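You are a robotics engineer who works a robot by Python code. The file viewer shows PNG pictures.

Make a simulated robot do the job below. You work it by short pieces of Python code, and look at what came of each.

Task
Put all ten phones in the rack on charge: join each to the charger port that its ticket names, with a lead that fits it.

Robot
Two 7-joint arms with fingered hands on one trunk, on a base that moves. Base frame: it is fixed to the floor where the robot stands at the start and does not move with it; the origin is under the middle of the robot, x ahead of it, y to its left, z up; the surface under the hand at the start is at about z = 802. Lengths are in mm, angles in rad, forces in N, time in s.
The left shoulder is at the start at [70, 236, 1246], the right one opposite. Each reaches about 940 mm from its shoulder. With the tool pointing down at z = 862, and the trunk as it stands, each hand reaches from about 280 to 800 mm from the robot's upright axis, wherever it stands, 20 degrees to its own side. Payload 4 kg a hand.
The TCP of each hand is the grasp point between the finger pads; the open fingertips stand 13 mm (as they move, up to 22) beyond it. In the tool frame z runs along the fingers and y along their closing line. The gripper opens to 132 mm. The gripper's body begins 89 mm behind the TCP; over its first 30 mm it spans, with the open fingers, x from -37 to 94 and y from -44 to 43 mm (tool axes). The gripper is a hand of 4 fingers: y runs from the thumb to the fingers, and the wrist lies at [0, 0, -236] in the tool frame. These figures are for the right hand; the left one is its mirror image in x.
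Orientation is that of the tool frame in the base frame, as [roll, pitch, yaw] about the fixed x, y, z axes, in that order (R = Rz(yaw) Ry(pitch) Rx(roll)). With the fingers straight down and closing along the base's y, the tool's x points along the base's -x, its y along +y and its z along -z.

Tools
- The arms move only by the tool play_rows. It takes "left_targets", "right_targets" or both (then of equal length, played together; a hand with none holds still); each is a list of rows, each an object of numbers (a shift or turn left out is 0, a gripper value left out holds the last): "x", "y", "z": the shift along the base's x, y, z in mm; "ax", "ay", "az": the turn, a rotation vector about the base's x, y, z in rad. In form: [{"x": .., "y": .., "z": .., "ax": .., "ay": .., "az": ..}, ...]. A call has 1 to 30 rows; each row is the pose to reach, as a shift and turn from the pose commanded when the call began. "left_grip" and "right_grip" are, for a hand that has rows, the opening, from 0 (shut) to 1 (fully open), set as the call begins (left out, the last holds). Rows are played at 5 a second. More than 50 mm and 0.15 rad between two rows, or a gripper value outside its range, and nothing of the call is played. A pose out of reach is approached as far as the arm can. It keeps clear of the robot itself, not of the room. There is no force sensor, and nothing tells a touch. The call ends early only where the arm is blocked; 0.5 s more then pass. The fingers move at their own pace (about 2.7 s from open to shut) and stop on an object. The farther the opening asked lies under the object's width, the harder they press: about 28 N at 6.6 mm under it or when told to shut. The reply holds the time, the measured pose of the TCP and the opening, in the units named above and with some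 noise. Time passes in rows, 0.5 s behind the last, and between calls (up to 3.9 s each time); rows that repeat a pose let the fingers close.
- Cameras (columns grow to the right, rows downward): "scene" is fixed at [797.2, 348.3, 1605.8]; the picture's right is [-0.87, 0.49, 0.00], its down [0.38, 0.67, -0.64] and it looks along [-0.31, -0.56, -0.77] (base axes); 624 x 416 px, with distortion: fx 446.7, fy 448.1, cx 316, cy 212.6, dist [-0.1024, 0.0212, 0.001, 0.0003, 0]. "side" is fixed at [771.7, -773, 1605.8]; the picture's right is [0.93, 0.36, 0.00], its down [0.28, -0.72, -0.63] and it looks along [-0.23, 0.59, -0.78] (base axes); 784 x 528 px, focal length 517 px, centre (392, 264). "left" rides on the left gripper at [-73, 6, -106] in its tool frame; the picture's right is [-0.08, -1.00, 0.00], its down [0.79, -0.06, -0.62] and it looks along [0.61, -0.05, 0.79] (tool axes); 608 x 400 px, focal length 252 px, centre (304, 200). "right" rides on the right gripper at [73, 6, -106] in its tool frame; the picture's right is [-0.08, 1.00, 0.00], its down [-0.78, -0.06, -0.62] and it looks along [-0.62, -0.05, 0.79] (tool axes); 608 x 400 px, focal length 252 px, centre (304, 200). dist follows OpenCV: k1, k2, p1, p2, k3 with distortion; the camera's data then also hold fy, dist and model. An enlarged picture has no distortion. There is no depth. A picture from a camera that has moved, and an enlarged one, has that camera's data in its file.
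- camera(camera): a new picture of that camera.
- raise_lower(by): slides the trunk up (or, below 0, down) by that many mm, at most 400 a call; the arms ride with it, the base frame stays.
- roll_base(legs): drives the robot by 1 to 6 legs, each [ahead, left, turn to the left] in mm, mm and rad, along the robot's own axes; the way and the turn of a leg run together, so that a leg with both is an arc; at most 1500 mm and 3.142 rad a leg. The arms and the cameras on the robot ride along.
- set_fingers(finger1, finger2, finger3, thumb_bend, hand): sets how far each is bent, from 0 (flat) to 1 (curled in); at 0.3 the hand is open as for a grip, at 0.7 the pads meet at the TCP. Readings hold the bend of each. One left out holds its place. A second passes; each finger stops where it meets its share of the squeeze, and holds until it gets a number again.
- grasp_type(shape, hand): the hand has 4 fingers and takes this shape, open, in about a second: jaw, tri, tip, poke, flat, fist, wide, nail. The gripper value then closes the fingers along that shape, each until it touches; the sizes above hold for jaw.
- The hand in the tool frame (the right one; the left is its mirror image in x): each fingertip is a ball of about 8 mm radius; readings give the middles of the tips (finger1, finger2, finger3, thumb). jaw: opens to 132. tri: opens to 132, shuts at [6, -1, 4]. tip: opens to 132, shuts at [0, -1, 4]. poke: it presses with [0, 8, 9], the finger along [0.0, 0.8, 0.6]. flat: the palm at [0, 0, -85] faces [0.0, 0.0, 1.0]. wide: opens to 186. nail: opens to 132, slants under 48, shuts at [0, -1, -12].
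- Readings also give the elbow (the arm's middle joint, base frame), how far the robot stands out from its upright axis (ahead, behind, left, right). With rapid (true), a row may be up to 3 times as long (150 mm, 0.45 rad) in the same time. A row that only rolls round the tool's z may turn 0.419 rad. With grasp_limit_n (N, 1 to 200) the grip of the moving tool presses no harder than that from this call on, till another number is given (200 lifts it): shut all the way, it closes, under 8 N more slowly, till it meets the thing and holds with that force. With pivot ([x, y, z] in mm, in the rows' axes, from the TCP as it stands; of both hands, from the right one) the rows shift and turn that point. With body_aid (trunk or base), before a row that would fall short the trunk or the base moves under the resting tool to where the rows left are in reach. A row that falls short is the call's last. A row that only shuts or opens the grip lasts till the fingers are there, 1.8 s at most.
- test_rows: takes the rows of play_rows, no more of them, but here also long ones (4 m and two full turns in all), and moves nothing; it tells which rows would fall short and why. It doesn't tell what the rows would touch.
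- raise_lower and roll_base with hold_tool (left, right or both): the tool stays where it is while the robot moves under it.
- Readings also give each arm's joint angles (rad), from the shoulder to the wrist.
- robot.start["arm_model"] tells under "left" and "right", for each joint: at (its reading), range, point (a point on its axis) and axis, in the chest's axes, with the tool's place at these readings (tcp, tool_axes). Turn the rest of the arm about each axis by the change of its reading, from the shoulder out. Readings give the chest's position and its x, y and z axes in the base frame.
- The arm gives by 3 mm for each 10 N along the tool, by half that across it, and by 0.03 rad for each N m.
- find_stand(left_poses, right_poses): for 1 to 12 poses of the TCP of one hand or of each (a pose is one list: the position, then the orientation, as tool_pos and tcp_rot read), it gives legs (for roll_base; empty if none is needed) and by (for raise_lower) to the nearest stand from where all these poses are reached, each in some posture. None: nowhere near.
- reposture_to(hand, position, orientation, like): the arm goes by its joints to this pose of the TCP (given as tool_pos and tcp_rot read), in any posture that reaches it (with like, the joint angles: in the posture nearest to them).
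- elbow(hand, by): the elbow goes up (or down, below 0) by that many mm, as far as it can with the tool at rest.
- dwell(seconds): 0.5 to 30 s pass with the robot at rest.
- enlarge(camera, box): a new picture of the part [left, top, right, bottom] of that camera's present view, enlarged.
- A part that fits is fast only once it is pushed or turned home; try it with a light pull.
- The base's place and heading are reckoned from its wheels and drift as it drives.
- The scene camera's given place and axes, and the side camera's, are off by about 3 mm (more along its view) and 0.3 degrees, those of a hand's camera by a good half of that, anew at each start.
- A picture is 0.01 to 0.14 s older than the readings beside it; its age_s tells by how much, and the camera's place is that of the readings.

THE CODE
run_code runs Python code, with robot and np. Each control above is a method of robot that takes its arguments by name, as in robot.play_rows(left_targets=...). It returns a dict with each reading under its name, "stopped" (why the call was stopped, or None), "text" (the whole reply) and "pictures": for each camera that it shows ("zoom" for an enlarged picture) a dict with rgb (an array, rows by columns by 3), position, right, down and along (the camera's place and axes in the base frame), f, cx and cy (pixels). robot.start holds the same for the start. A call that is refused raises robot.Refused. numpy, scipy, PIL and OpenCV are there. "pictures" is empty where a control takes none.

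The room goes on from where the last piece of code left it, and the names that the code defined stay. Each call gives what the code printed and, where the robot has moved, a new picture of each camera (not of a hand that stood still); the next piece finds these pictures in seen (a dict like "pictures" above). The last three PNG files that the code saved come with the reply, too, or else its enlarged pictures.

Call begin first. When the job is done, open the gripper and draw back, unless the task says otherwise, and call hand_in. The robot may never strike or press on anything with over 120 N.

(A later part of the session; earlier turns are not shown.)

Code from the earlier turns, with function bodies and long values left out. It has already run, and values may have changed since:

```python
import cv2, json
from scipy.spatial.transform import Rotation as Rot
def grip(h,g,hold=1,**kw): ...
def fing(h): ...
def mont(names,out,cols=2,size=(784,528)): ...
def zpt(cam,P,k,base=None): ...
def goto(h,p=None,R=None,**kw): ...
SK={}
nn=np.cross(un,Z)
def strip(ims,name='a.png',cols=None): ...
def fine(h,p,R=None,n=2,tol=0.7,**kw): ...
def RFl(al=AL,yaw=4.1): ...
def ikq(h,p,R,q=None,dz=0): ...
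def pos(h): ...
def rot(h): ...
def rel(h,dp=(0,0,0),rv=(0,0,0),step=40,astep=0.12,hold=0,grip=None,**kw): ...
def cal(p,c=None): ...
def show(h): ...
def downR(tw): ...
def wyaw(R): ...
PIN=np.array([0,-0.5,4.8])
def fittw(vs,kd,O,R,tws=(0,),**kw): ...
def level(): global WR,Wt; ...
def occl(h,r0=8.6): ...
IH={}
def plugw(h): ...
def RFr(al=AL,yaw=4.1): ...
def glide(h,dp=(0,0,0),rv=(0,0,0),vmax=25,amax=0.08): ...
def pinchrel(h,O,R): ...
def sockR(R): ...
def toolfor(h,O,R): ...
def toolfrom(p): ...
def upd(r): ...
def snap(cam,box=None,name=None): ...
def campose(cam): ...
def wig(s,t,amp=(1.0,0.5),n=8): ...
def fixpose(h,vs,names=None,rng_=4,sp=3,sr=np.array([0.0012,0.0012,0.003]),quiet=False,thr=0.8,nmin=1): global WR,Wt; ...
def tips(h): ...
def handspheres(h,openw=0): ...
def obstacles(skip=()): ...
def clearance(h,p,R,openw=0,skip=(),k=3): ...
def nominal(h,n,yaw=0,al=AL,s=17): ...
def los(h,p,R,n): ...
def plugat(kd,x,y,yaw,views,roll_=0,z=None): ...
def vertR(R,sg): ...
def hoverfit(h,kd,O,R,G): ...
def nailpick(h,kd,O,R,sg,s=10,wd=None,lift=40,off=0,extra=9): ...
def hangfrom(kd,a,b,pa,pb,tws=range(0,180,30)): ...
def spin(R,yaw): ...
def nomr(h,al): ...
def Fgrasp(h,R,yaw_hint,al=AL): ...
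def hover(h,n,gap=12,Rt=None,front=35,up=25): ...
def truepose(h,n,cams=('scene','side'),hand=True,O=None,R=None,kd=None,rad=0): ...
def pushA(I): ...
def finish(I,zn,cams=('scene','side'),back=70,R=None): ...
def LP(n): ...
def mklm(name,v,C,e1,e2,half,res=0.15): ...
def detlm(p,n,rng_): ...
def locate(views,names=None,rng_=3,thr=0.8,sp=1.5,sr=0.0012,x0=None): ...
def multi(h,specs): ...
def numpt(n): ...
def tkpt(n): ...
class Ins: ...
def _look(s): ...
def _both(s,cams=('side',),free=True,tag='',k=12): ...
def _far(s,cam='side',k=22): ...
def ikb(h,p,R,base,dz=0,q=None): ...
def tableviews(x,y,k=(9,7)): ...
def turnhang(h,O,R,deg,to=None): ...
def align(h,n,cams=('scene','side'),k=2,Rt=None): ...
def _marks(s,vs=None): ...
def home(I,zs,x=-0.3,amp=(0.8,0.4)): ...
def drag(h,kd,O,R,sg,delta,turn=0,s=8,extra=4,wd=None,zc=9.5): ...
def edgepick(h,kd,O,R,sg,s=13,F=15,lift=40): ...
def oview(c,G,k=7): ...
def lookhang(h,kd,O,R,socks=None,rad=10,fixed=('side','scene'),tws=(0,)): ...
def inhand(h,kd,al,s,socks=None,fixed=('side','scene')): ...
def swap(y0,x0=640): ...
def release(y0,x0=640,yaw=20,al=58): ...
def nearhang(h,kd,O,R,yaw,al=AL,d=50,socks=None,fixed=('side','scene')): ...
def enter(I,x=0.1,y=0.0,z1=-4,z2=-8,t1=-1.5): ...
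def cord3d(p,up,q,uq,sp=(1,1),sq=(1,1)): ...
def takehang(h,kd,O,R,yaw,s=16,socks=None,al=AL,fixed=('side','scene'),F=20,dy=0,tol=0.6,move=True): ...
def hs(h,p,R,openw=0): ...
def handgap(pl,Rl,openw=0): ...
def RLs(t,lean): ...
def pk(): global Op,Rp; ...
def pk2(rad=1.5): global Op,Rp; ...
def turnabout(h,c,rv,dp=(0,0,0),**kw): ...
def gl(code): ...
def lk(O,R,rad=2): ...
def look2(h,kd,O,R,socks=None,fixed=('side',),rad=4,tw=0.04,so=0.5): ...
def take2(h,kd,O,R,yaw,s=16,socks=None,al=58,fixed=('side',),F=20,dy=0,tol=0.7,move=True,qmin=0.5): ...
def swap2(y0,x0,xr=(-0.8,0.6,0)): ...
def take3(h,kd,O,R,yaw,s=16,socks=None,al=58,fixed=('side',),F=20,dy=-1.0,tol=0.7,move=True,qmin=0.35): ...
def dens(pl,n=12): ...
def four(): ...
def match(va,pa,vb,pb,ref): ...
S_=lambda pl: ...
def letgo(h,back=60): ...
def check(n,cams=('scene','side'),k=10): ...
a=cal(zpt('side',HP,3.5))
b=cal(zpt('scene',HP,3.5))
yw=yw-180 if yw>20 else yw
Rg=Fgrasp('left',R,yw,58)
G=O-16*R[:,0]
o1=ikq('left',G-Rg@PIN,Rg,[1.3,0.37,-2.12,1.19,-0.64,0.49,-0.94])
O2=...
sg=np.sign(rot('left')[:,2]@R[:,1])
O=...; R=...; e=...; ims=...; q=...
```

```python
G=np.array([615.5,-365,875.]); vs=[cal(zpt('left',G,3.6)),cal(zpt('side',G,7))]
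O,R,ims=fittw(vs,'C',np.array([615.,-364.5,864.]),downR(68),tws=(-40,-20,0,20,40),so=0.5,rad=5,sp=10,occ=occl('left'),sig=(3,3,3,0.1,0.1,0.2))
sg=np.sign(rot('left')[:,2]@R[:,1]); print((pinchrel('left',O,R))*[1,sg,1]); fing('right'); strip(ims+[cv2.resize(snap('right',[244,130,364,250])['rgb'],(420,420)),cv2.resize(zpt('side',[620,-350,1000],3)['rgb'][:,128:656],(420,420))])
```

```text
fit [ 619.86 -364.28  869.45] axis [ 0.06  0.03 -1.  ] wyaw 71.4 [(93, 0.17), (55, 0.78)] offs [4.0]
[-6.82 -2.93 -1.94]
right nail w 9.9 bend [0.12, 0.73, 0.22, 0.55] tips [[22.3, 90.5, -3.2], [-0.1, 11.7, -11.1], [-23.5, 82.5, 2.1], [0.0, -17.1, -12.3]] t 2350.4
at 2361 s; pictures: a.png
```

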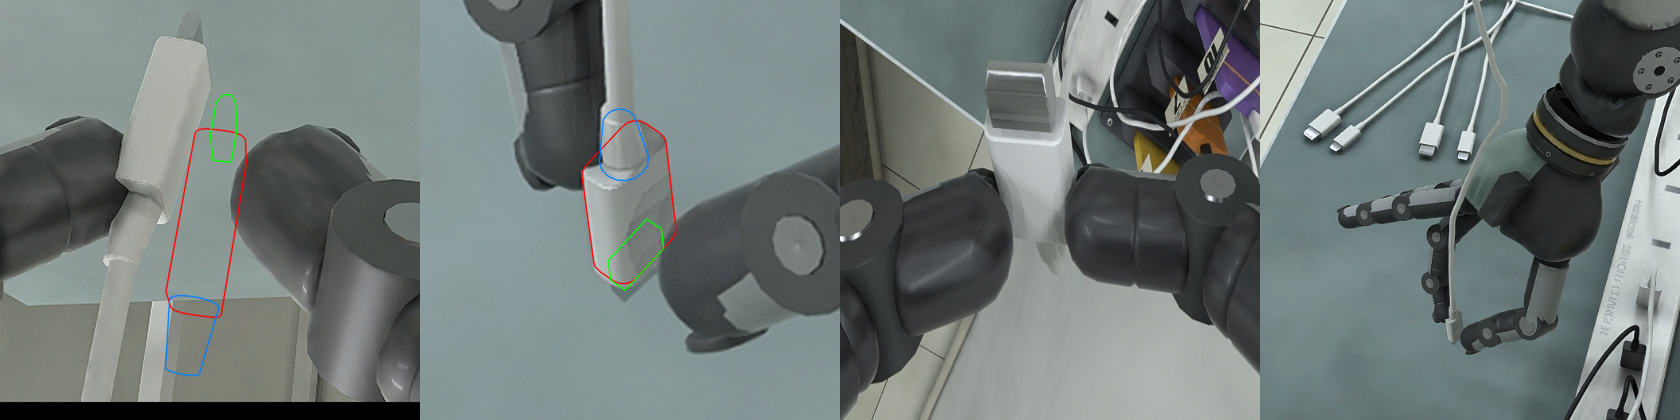

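```python
rel('left',[0,0,-4],hold=1); i0=[cv2.resize(snap('left',[254,130,354,230])['rgb'],(420,420))]
grip('left',2.8/132,hold=5); fing('left'); ims=inhand('left','C',58,15,fixed=('side',)); fing('right'); strip(i0+ims)
```

```text
left tip w 4.1 bend [0.24, 0.71, 0.16, 0.69] tips [[-22.8, 80.1, 2.6], [0.3, 7.1, 4.4], [24.0, 86.0, 0.0], [0.2, -9.4, 2.8]] t 2368.5
fit [ 618.17 -359.69  859.76] axis [ 0.02 -0.06 -1.  ] wyaw 66.3 [(59, 0.81), (36, 0.72)] offs [0.7]
 pinch at [-13.49   1.66  -0.9 ] in tool [-8.06 -1.25 15.76] [-0.49 -0.13  0.86] [-0.03  0.99  0.13]
right nail w 9.9 bend [0.12, 0.73, 0.22, 0.55] tips [[22.3, 90.5, -3.2], [-0.1, 11.7, -11.1], [-23.5, 82.5, 2.1], [0.0, -17.1, -12.3]] t 2368.5
at 2369 s; pictures: scene, left, side, a.png
```

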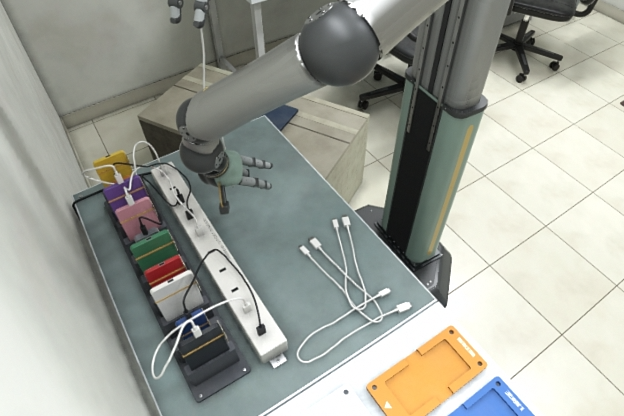

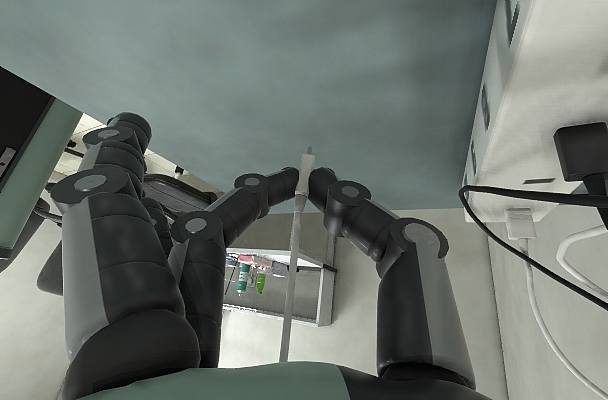

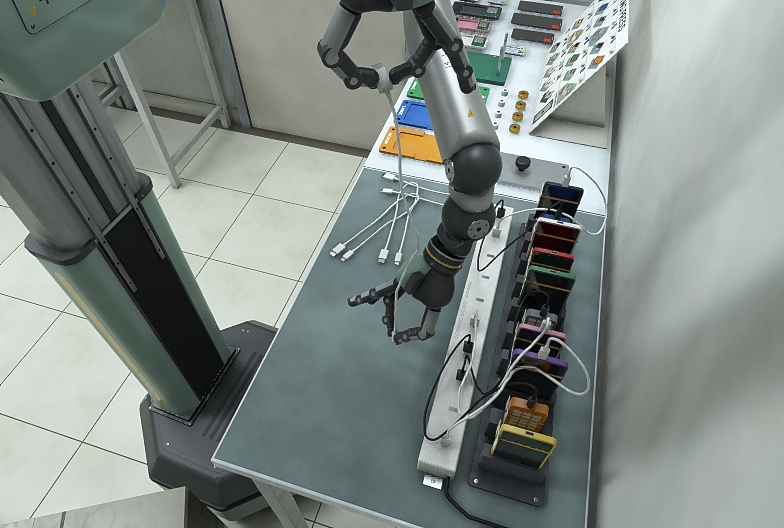

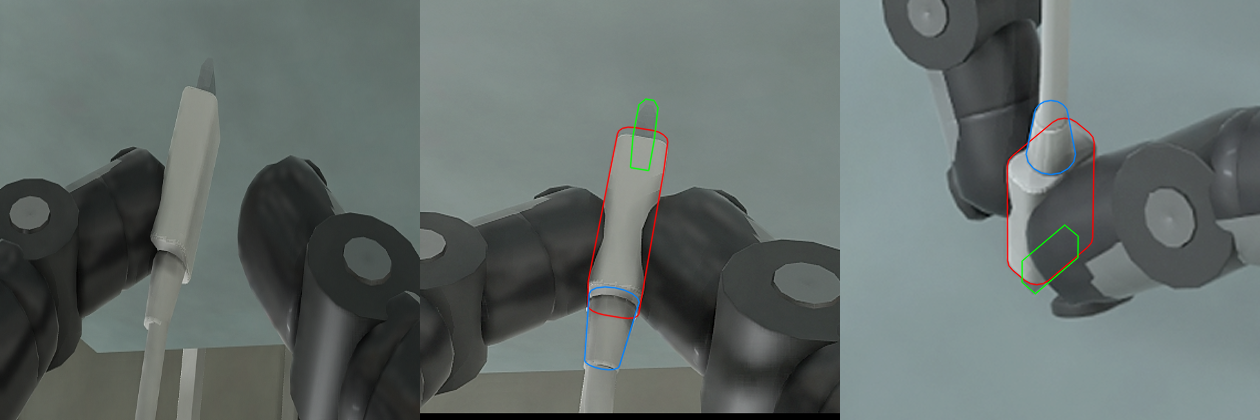

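```python
grip('left',0.0,hold=4,grasp_limit_n=10); fing('left'); grip('left',0.0,hold=4,grasp_limit_n=20); fing('left'); upd(robot.set_fingers(finger1=0.0,finger3=0.0,hand='left')); fing('left')
ims=inhand('left','C',58,13,fixed=('side',)); level(); fing('right'); strip(ims)
```

```text
left tip w 3.0 bend [0.26, 0.71, 0.18, 0.7] tips [[-22.5, 77.5, 4.0], [-0.4, 6.1, 3.6], [23.5, 83.5, 1.9], [0.1, -8.0, 1.8]] t 2369.5
left tip w 1.9 bend [0.27, 0.71, 0.18, 0.71] tips [[-22.5, 77.8, 3.0], [-0.4, 6.1, 3.6], [23.5, 83.5, 1.9], [-0.2, -7.0, 1.5]] t 2370.4
left fingers w 94.5 bend [0.05, 0.71, 0.13, 0.71] tips [[-23.1, 98.6, -9.7], [-0.4, 6.1, 3.6], [23.2, 90.3, -2.7], [-0.2, -7.0, 1.5]] t 2371.3
fit [ 617.84 -359.04  859.95] axis [ 0.03 -0.05 -1.  ] wyaw 67.4 [(53, 0.77), (32, 0.72)] offs [0.7]
 pinch at [-13.27   2.    -1.48] in tool [-8.35 -0.66 15.4 ] [-0.5  -0.13  0.86] [-0.02  0.99  0.14]
right nail w 9.9 bend [0.12, 0.73, 0.22, 0.55] tips [[22.3, 90.5, -3.2], [-0.1, 11.7, -11.1], [-23.5, 82.5, 2.1], [0.0, -17.1, -12.3]] t 2371.3
at 2371 s; pictures: scene, left, side, a.png
```

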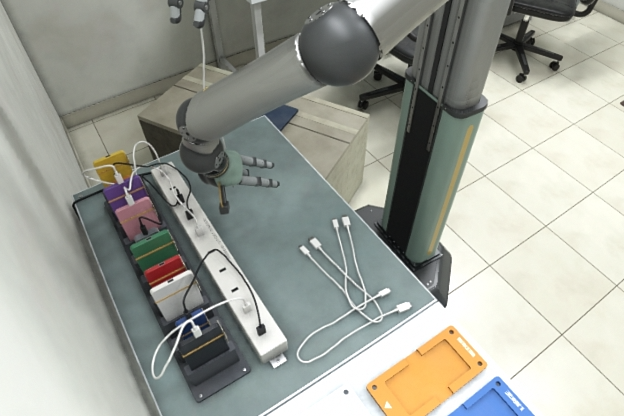

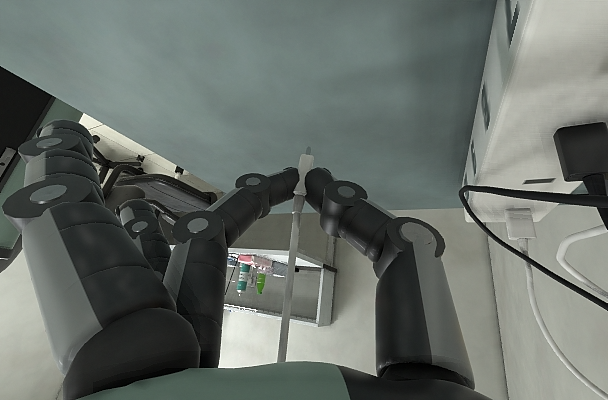

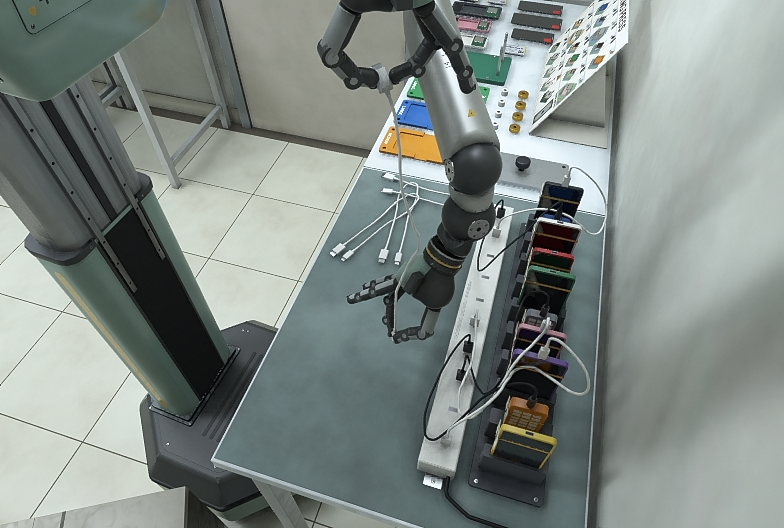

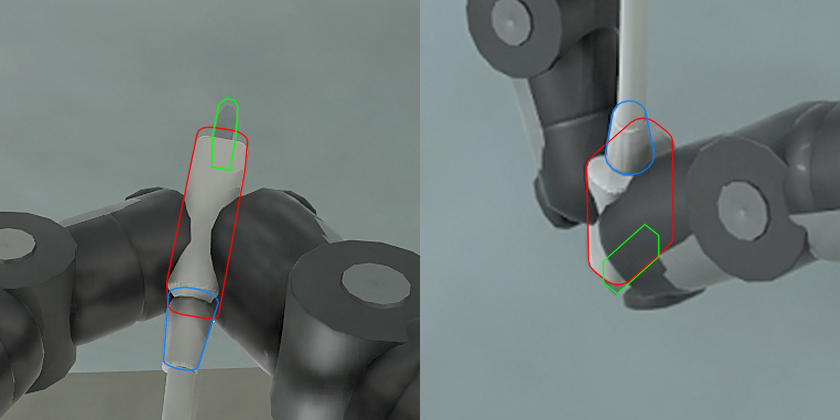

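```python
swap2(-350,620,xr=(0.1,-1,0))
a,b=release(-350,620); fing('left')
ims=inhand('left','C',58,13,fixed=('side',)); strip(ims,'b.png'); mont([a,b],'a.png')
```

```text
right nail w 9.9 bend [0.12, 0.73, 0.22, 0.55] tips [[22.3, 90.5, -3.2], [-0.1, 11.7, -11.1], [-23.5, 82.5, 2.1], [-0.6, -15.5, -12.0]] t 2382.2
right nail w 9.8 bend [0.13, 0.73, 0.22, 0.56] tips [[22.8, 91.4, -2.4], [-0.1, 11.7, -11.1], [-23.5, 82.5, 2.1], [-0.4, -16.5, -13.3]] t 2386.4
right pos [ 624.2 -473.9  934.7] z [-0.01 -0.   -1.  ] x [ 0.11 -0.99  0.  ] w 9.8 q [ 1.48  0.37 -2.15  1.57 -0.96 -0.09 -0.48] elb [ 531. -688. 1416.] t 2386.4
left pos [ 620.7 -348.2 1276.2] z [ 0.09 -0.52 -0.85] x [ 0.14 -0.84  0.53] w 96.4 q [ 1.7   0.67 -1.46  2.03 -1.13  0.16  0.05] elb [ 490.   75. 1505.] t 2386.4
left fingers w 96.4 bend [0.03, 0.71, 0.1, 0.71] tips [[-22.7, 101.2, -10.3], [-0.4, 6.1, 3.6], [22.5, 93.7, -5.5], [-0.2, -7.0, 1.5]] t 2402.6
fit [ 619.24 -347.22 1287.99] axis [ 0.06  0.1  -0.99] wyaw -69.4 [(58, 0.55), (42, 0.74)] offs [1.4]
 pinch at [-13.51   3.47  -2.08] in tool [-10.65   1.27  13.87] [-0.6  -0.07  0.8 ] [0.11 0.98 0.17]
at 2403 s; pictures: scene, right, left, side, b.png, a.png
```

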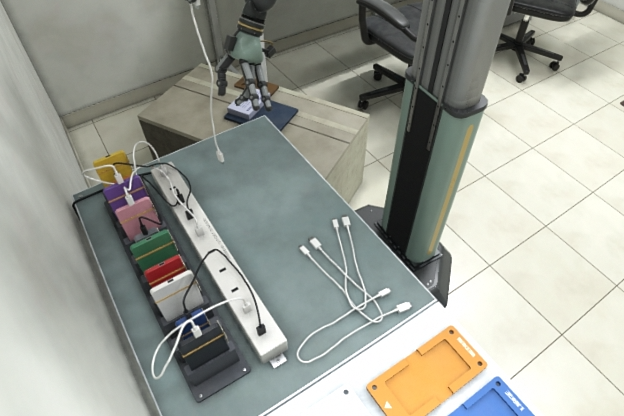

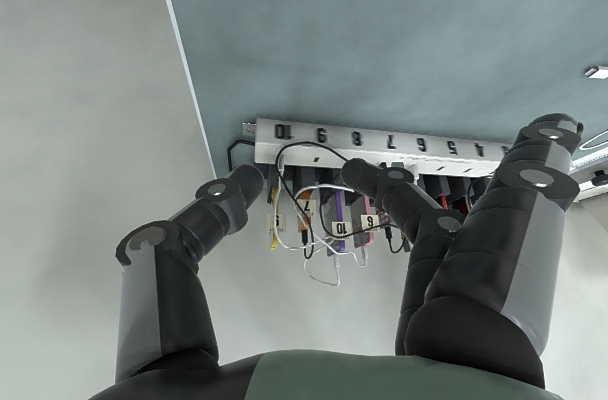

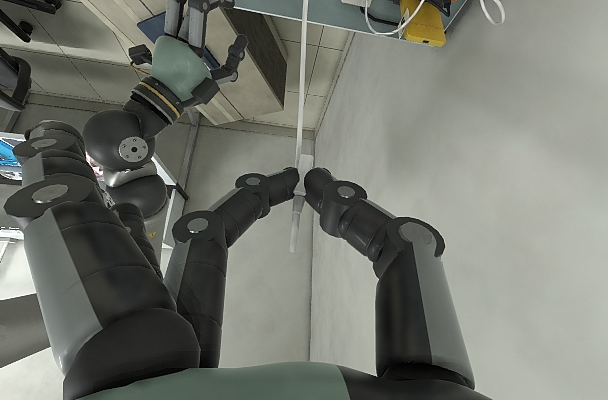

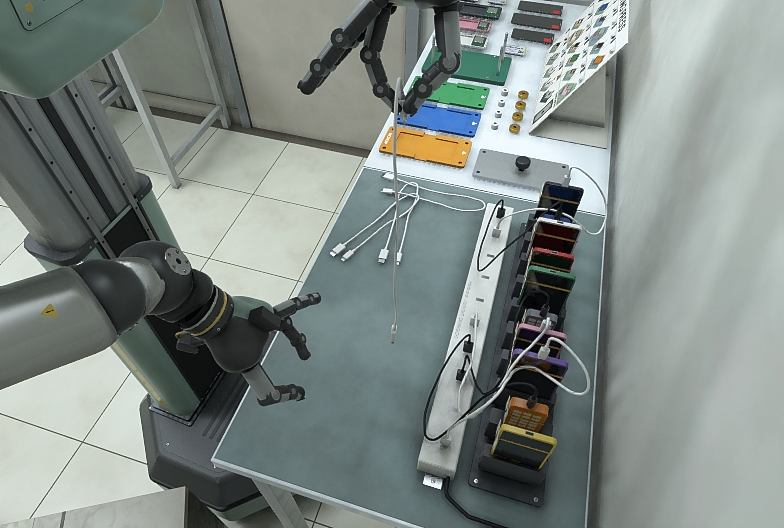

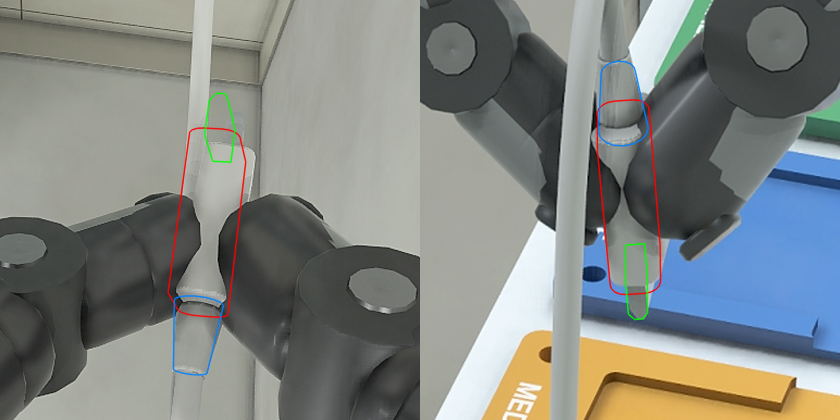

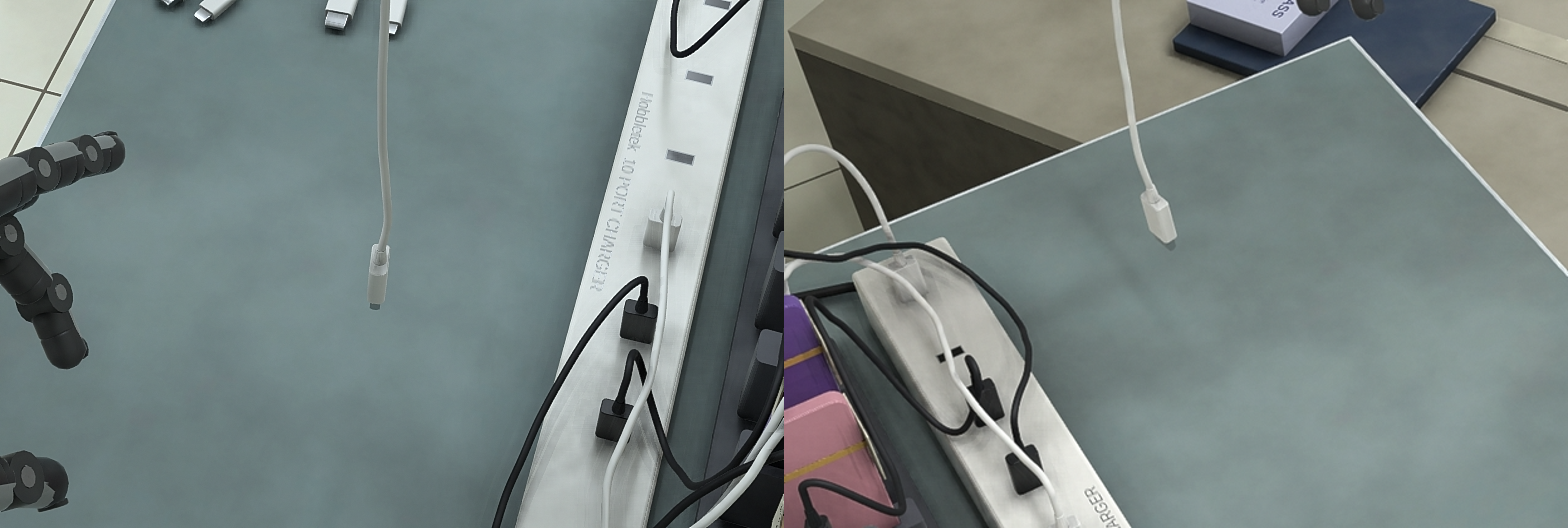

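```python
O,R,ims=hangfrom('A',a,b,(378,272),(374,218)); upd(robot.dwell(seconds=4))
O,R,ims=lookhang(None,'A',O,R,rad=10,tws=(-15,0,15)); yw=wyaw(R); yw=yw+180 if yw<-25 else yw; print(yw)
Rg=Fgrasp('right',R,yw,58); G=O-17*R[:,0]; o1=ikq('right',G-Rg@PIN,Rg); print(o1[:3],clearance('right',G-Rg@PIN,Rg,26))
if o1[1]<1 and o1[2]>0.1:
    goto('right',[600,-530,980],RFr(58,80),step=25,astep=0.13)
    out=nearhang('right','A',O,R,yw,al=58,d=32,socks=SK[5],fixed=('scene',))
    if out: O2,R2,i2=out; ims+=i2
strip(ims)
```

```text
fit [ 624.85 -388.77  916.11] axis [-0.05 -0.05 -1.  ] wyaw -72.4 [(88, 0.81), (105, 0.89)] offs [0.8]
fit [ 625.16 -389.2   916.4 ] axis [-0.05 -0.05 -1.  ] wyaw -73.1 [(88, 0.93), (106, 0.9)] offs [0.1]
106.86014326398067
(array([ 1.18,  0.38, -1.71,  1.16, -1.07,  0.32, -1.11]), np.float64(0.0), 0.4) [(87.7, 'thumb', '8_sr'), (91.6, 'thumb', '8_plug'), (95.8, 'thumb', 'charger')]
right pos [ 635.9 -422.9  938.7] z [-0.28  0.44 -0.85] x [ 0.21 -0.84 -0.5 ] w 39.9 q [ 1.41  0.4  -2.16  1.27 -0.68  0.54 -0.87] elb [ 525. -696. 1391.] t 2413.8
fit [ 624.76 -388.8   916.88] axis [-0.05 -0.04 -1.  ] wyaw -73.4 [(117, 0.75), (109, 0.9)] offs [0.5]
at 2415 s; pictures: scene, right, side, a.png
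```

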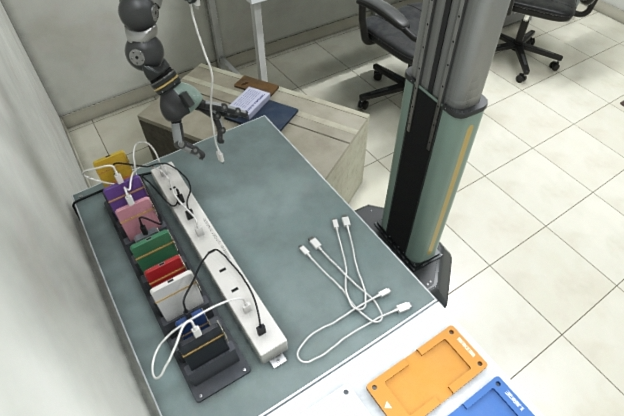

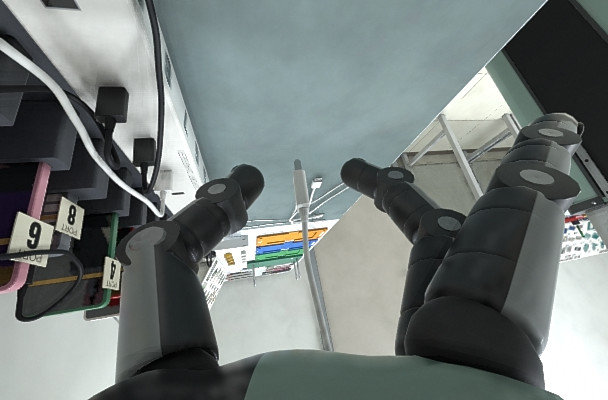

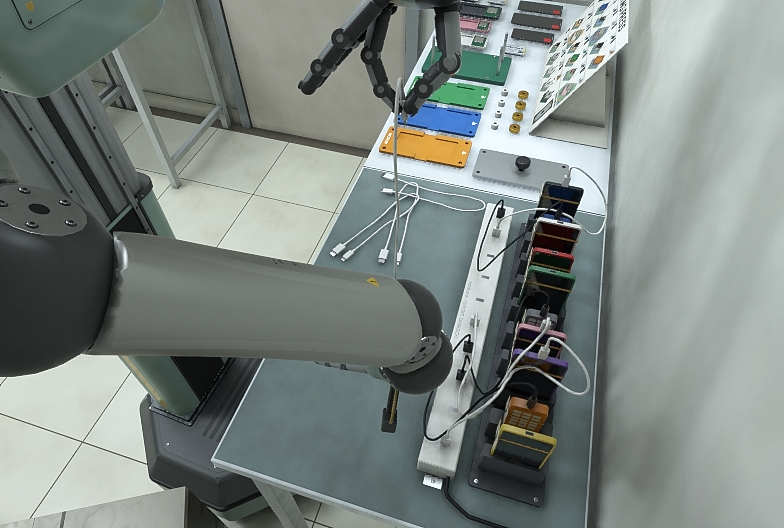

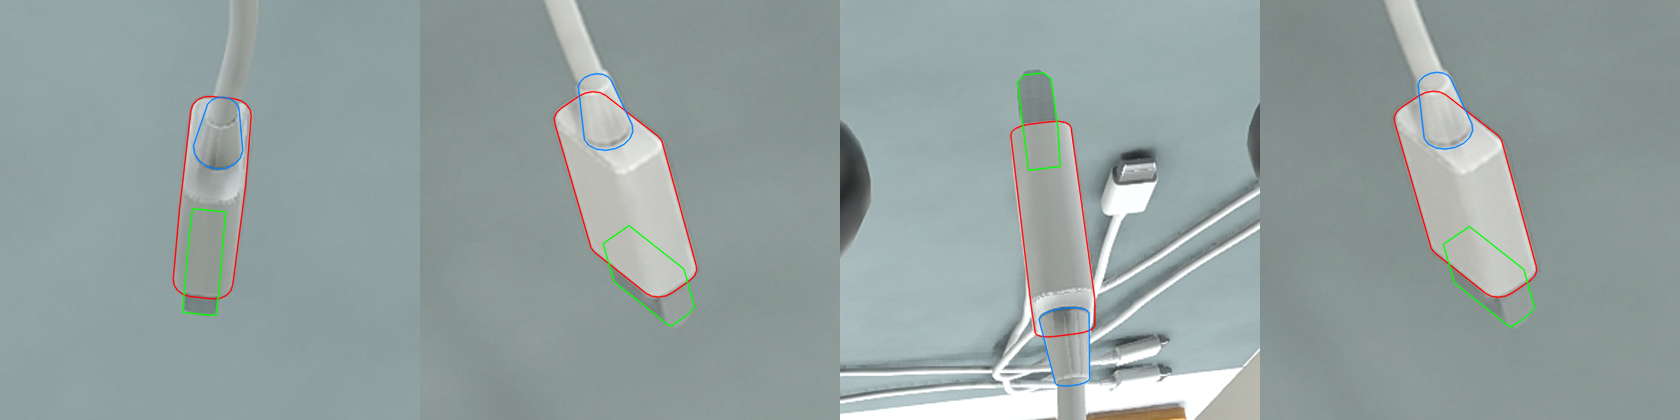

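```python
ok=take3('right','A',O2,R2,yw,s=18,socks=None,fixed=('scene',),dy=-0.8); print(ok)
```

```text
fit [ 624.8 -389.7  913.9] [-0.05 -0.05 -1.  ] -73.5 [(118, 0.86), (106, 0.89)]
 pinch error 0 [-1.76 -0.1   1.16]
 fit [ 624.8 -388.8  914.4] [-0.05 -0.04 -1.  ] -73.8 [(118, 0.81), (106, 0.86)]
 pinch error 0 [-0.54 -0.18  0.64]
right tip w 13.1 bend [0.01, 0.66, 0.01, 0.66] tips [[22.5, 102.3, -13.6], [0.4, 14.2, 5.3], [-23.0, 103.1, -11.9], [-0.1, -15.9, 4.1]] t 2420.5
 fit [ 624.6 -389.   914.2] [-0.05 -0.03 -1.  ] -75.4 [(118, 0.9), (87, 0.83)]
 pinch error 1 [-0.79  0.1   0.3 ]
right tip w 7.5 bend [0.2, 0.7, 0.26, 0.68] tips [[22.2, 84.8, 1.1], [-0.4, 9.5, 3.9], [-23.2, 77.7, 3.0], [0.2, -9.9, 2.1]] t 2422.8
fit [ 625.18 -389.74  914.96] axis [-0.06 -0.02 -1.  ] wyaw -74.3 [(78, 0.87), (72, 0.76)] offs [0.0]
 pinch at [-18.    -0.48   0.18] in tool [ 9.49 -2.01 20.03] [ 0.5  -0.08  0.86] [-0.01  1.    0.09]
right tip w 7.3 bend [0.27, 0.7, 0.27, 0.68] tips [[23.0, 78.1, 2.8], [-0.4, 9.5, 3.9], [-23.2, 77.7, 3.0], [0.3, -11.2, 2.3]] t 2424.9
 tip gap 20.8
fit [ 625.09 -389.86  915.11] axis [-0.06 -0.02 -1.  ] wyaw -73.5 [(81, 0.9), (72, 0.79)] offs [0.1]
 pinch at [-17.86  -0.49   0.13] in tool [ 9.49 -1.87 19.88] [ 0.51 -0.07  0.86] [-0.    1.    0.08]
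True
at 2426 s; pictures: scene, right, side, a.png
```

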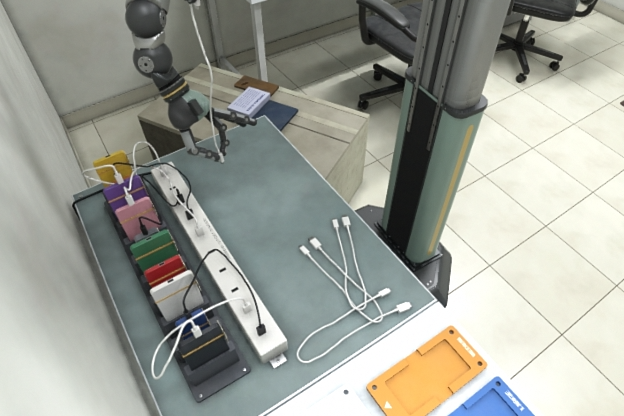

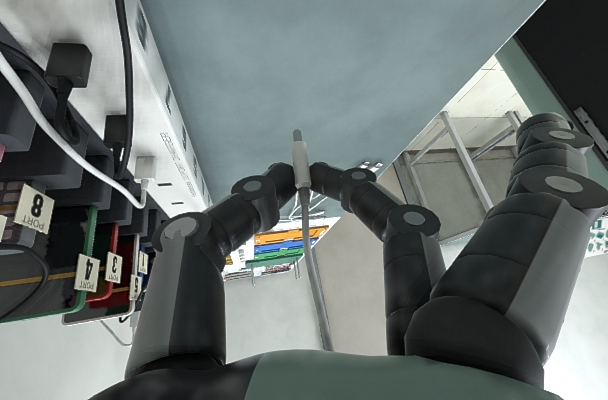

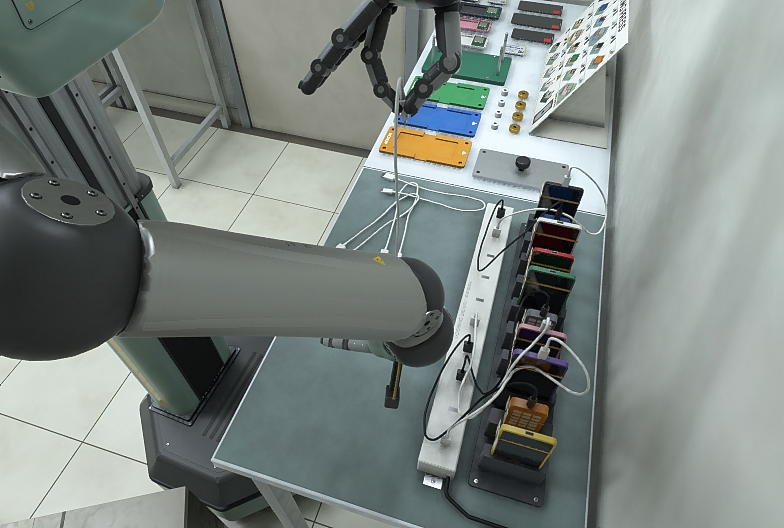

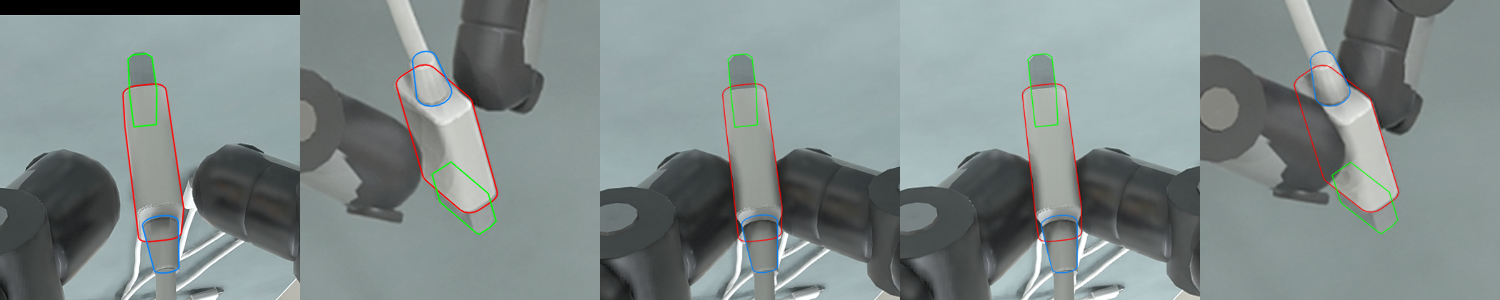

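```python
rl=Rot.from_matrix(RFl(58,-40)@rot('left').T).as_rotvec()
glide('left',np.array([655,-310,1185])-pos('left'),rl,vmax=25,amax=0.1)
O,R=plugw('right'); Rt=sockR(R); p,Rr=toolfor('right',SK[9]+[0,0,9+12],Rt)
if Rr[0,2]<0: Rt=Rt*[1,-1,-1]; p,Rr=toolfor('right',SK[9]+[0,0,9+12],Rt)
print(Rr[:,2],clearance('right',p-[0,0,21],Rr,k=6))
goto('right',p-115*nn+[0,0,30],Rr,step=15,astep=0.1); goto('right',p-55*nn+[0,0,8],Rr,step=10,hold=2); show('right')
mont([snap('right'),zpt('scene',SK[9]+[0,0,40],4),zpt('side',SK[9]+[0,0,40],4),zpt('left',SK[9]+[0,0,40],2)],'a.png')
```

```text
[ 0.5   0.12 -0.86] [(8.3, 'thumb', 'charger'), (10.0, 'f2', 'charger'), (10.7, 'f3', '7_sr'), (12.5, 'thumb', '10_sr'), (15.6, 'thumb', '10_plug'), (16.4, 'f2', '8_sr')]
right pos [ 685.3 -440.4  894. ] z [ 0.5   0.12 -0.86] x [-0.86 -0.07 -0.51] w 99.9 q [ 1.01  0.57 -1.77  1.62 -0.49 -0.79  0.52] elb [ 458. -746. 1291.] t 2435.4
at 2435 s; pictures: scene, right, left, side, a.png
```

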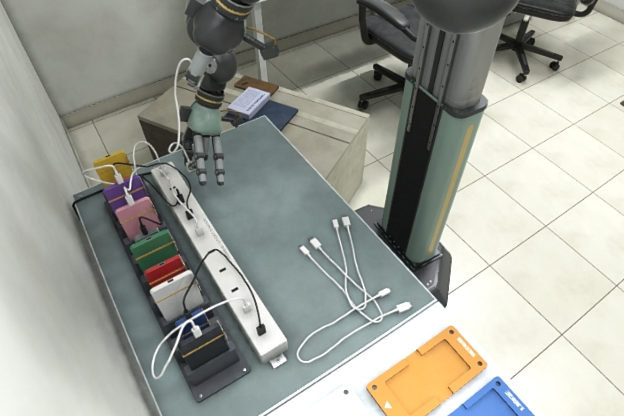

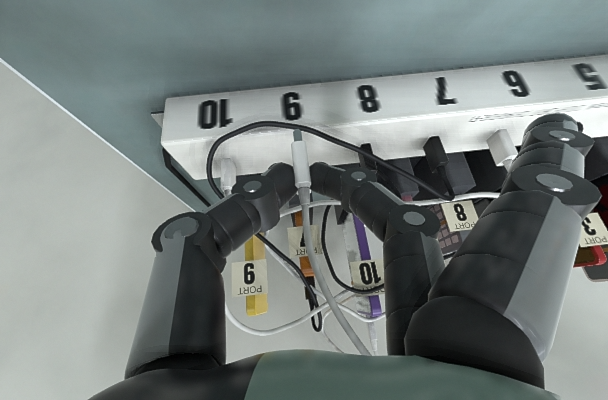

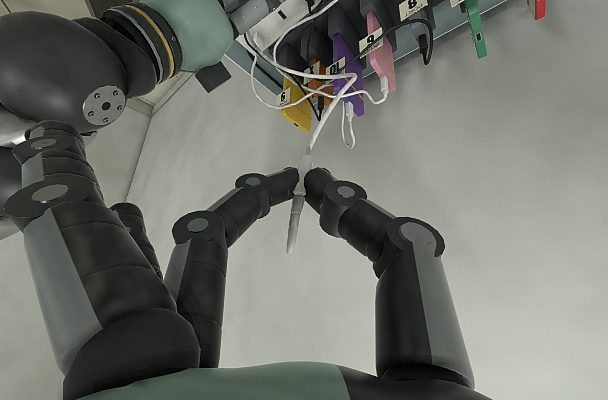

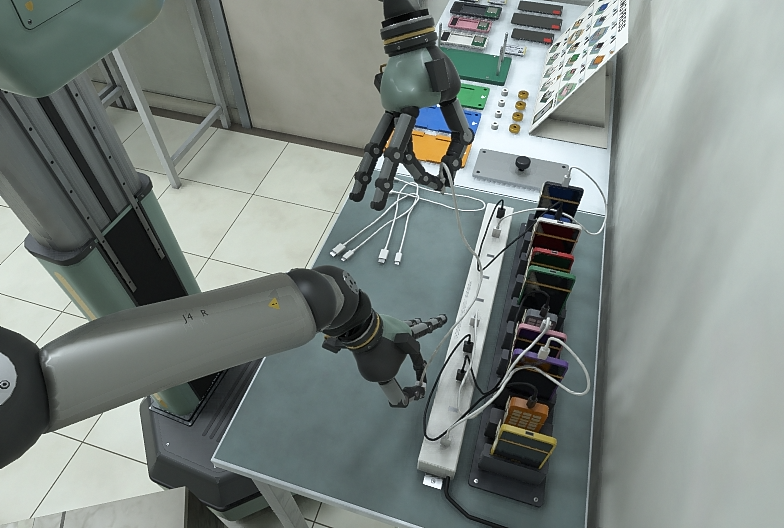

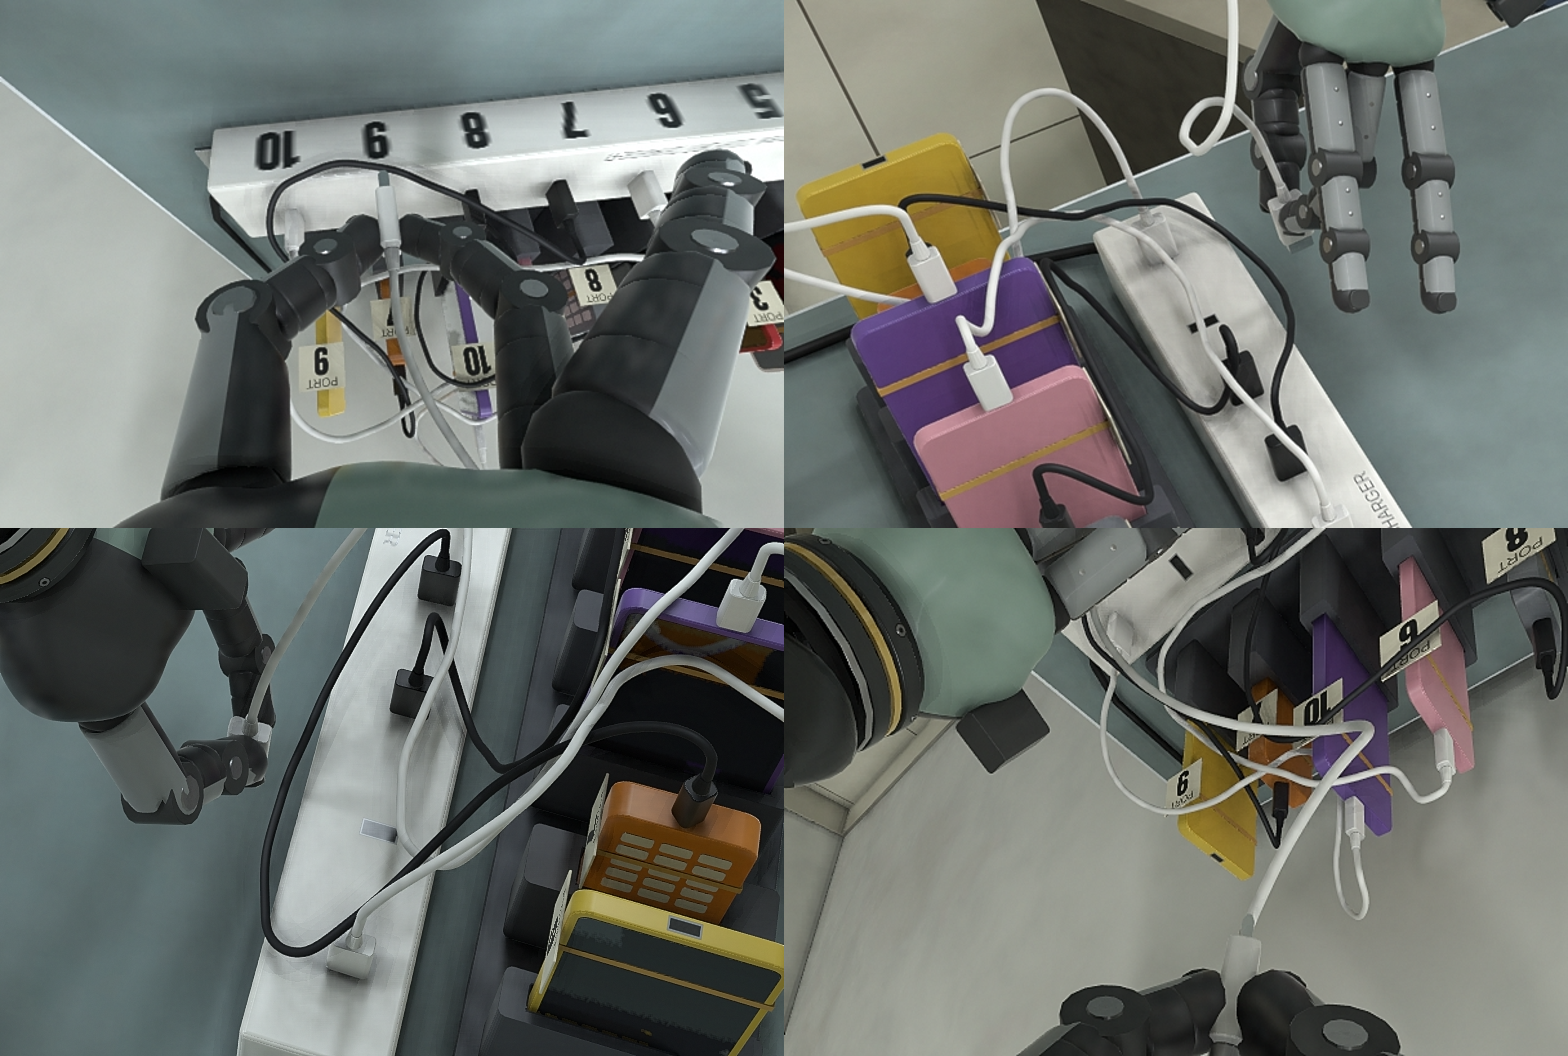

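```python
goto('right',p-45*nn+[0,0,20],Rr,step=8); goto('right',p-12*nn+[0,0,17],Rr,step=6); goto('right',p-6*nn+[0,0,2],Rr,step=5); fine('right',p,Rr,step=4); show('right')
mont([zpt('right',SK[9]+[0,0,14],1.8),zpt('scene',SK[9]+[0,10,30],6),zpt('side',SK[9]+[0,0,20],6),zpt('left',SK[9]+[0,0,20],3)],'a.png')
```

```text
right pos [ 742.3 -435.2  887.5] z [ 0.5   0.12 -0.86] x [-0.86 -0.07 -0.51] w 99.9 q [ 1.03  0.47 -1.75  1.4  -0.51 -0.66  0.48] elb [ 475. -720. 1291.] t 2440.7
at 2441 s; pictures: scene, right, side, a.png
```

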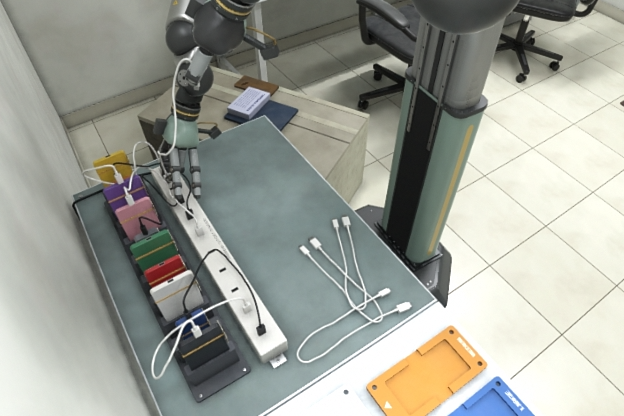

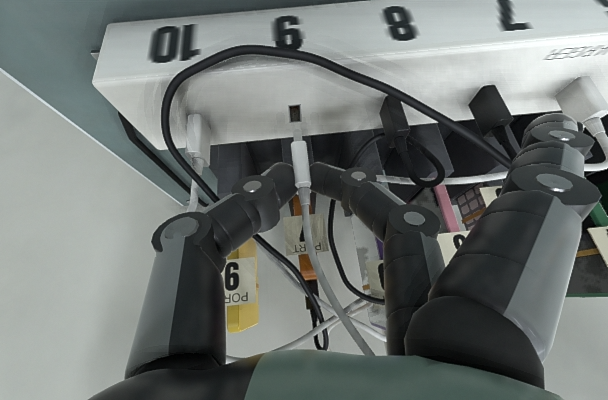

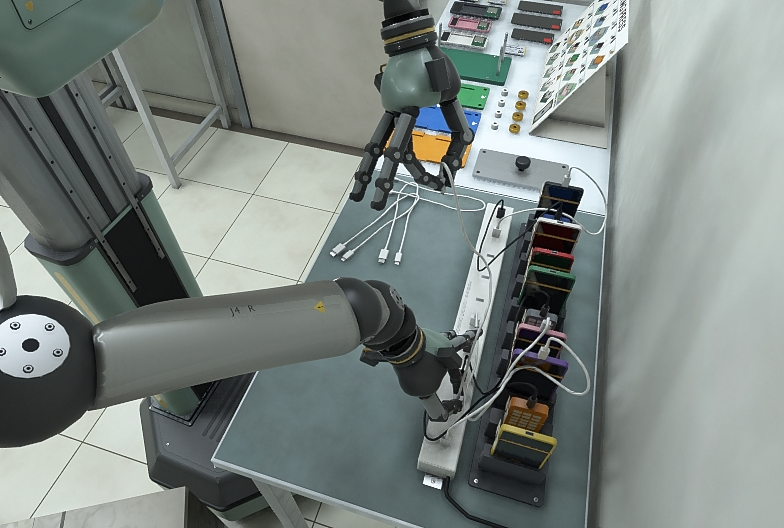

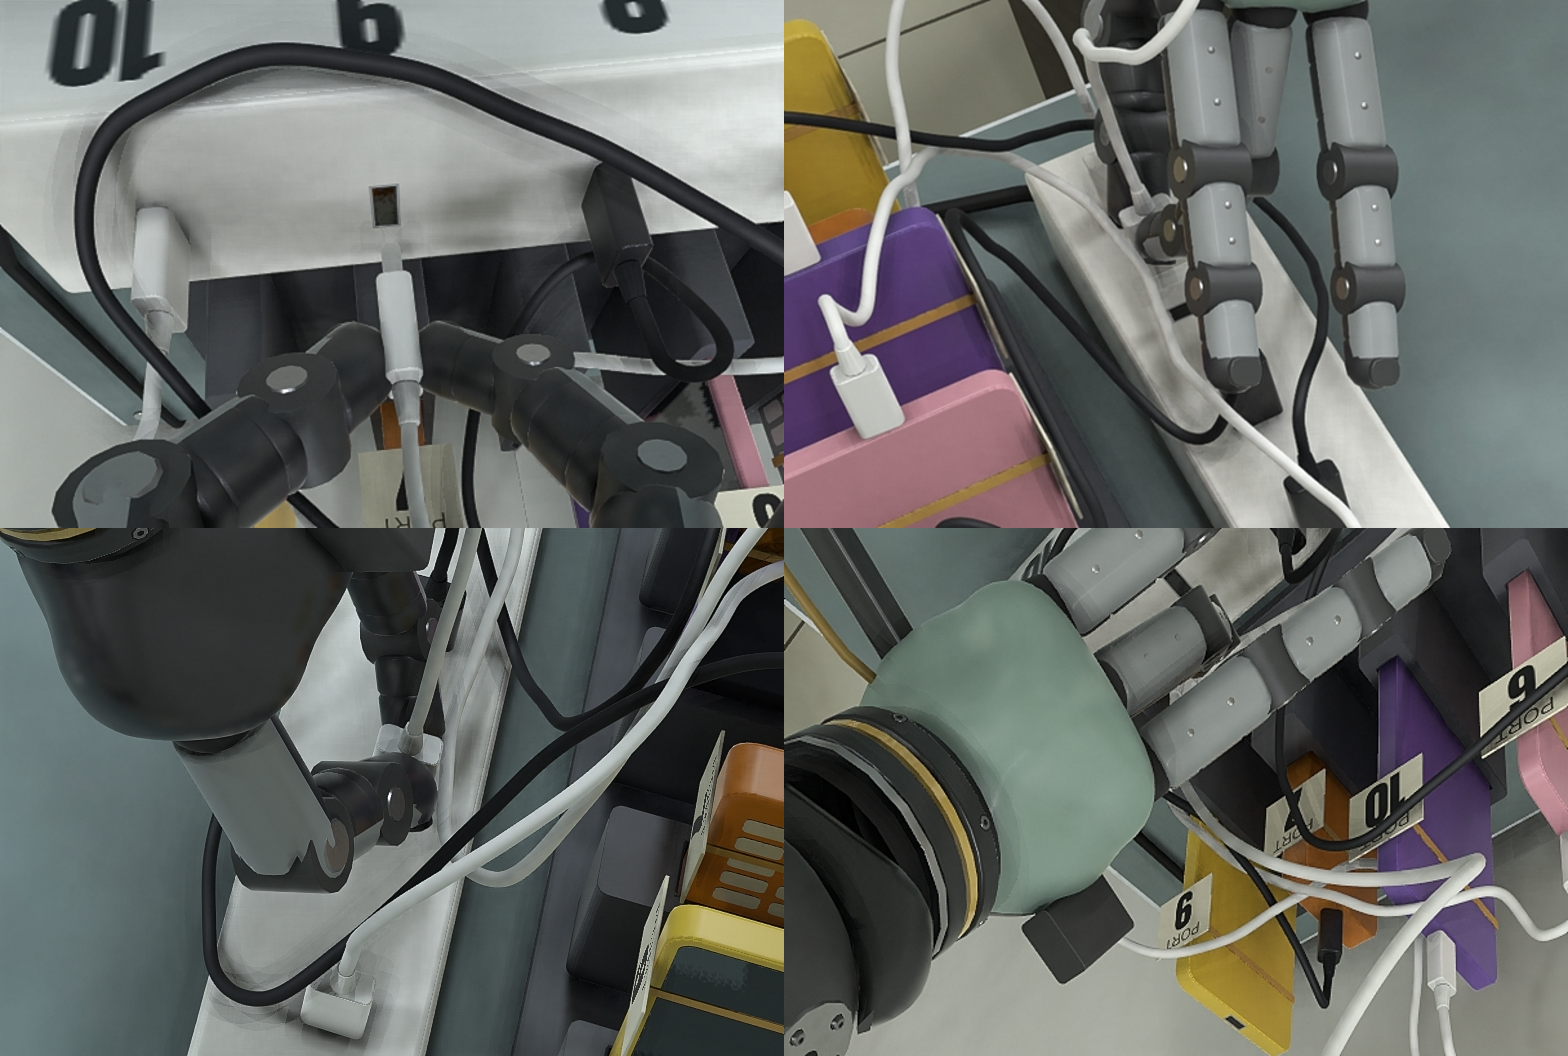

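```python
print(IH['right'][1]); I=align('right',9,cams=('side',)); print(IH['right'][1]); strip(I.first+I.ims[-2:],'b.png')
if np.abs(I.e[:2]).max()<0.7: e=enter(I,x=-0.1,y=0.0)
```

```text
[ 9.49 -1.87 19.88]
fixpose [0.44 0.44 0.56] [ 0. -0.  0.] 0.06 [9, 9] 
marks ['n9', 'n10']
tip [ 2.08  0.02 12.71] front [ 2.31  0.04 21.71] tilt [-1.4 -0.1  0.1] [(80, 0.89), (39, 0.82)]
start tip [ 2.32  0.06 13.09] cmd [ 2.32  0.06 13.09] tilt [-1.5 -0.   0.2] slip [-0.4 -0.2  0. ] [-0.1 -0.1  0.1] [(65, 0.92)]
hover tip [-1.1   0.49  2.44] cmd [-0.55  0.25  3.02] tilt [-1.5 -0.   0. ] slip [ 0.2  0.2 -0. ] [ 0.2 -0.  -0. ] [(83, 0.86)]
hover tip [-0.63 -0.35  2.35] cmd [-0.21 -0.12  2.92] tilt [-1.   0.   0.1] slip [0.2 0.1 0. ] [-0.1 -0.  -0.5] [(81, 0.86)]
[ 9.34 -1.81 20.61]
enter tip [ 1.24  0.07 -2.4 ] cmd [-0.1  0.  -4. ] tilt [-0.8 -0.1 -0.1] slip [-0.5 -0.3  0. ] [ 0.2  0.1 -0.2] [(81, 0.93)]
push tip [ 1.72  0.09 -4.08] cmd [-0.3  0.  -8. ] tilt [ 0.3 -0.8 -1.1] slip [-0.3 -0.2 -0.2] [ 0.9  0.7 -0.9] [(75, 0.93)]
at 2447 s; pictures: scene, right, side, b.png, a.png
```

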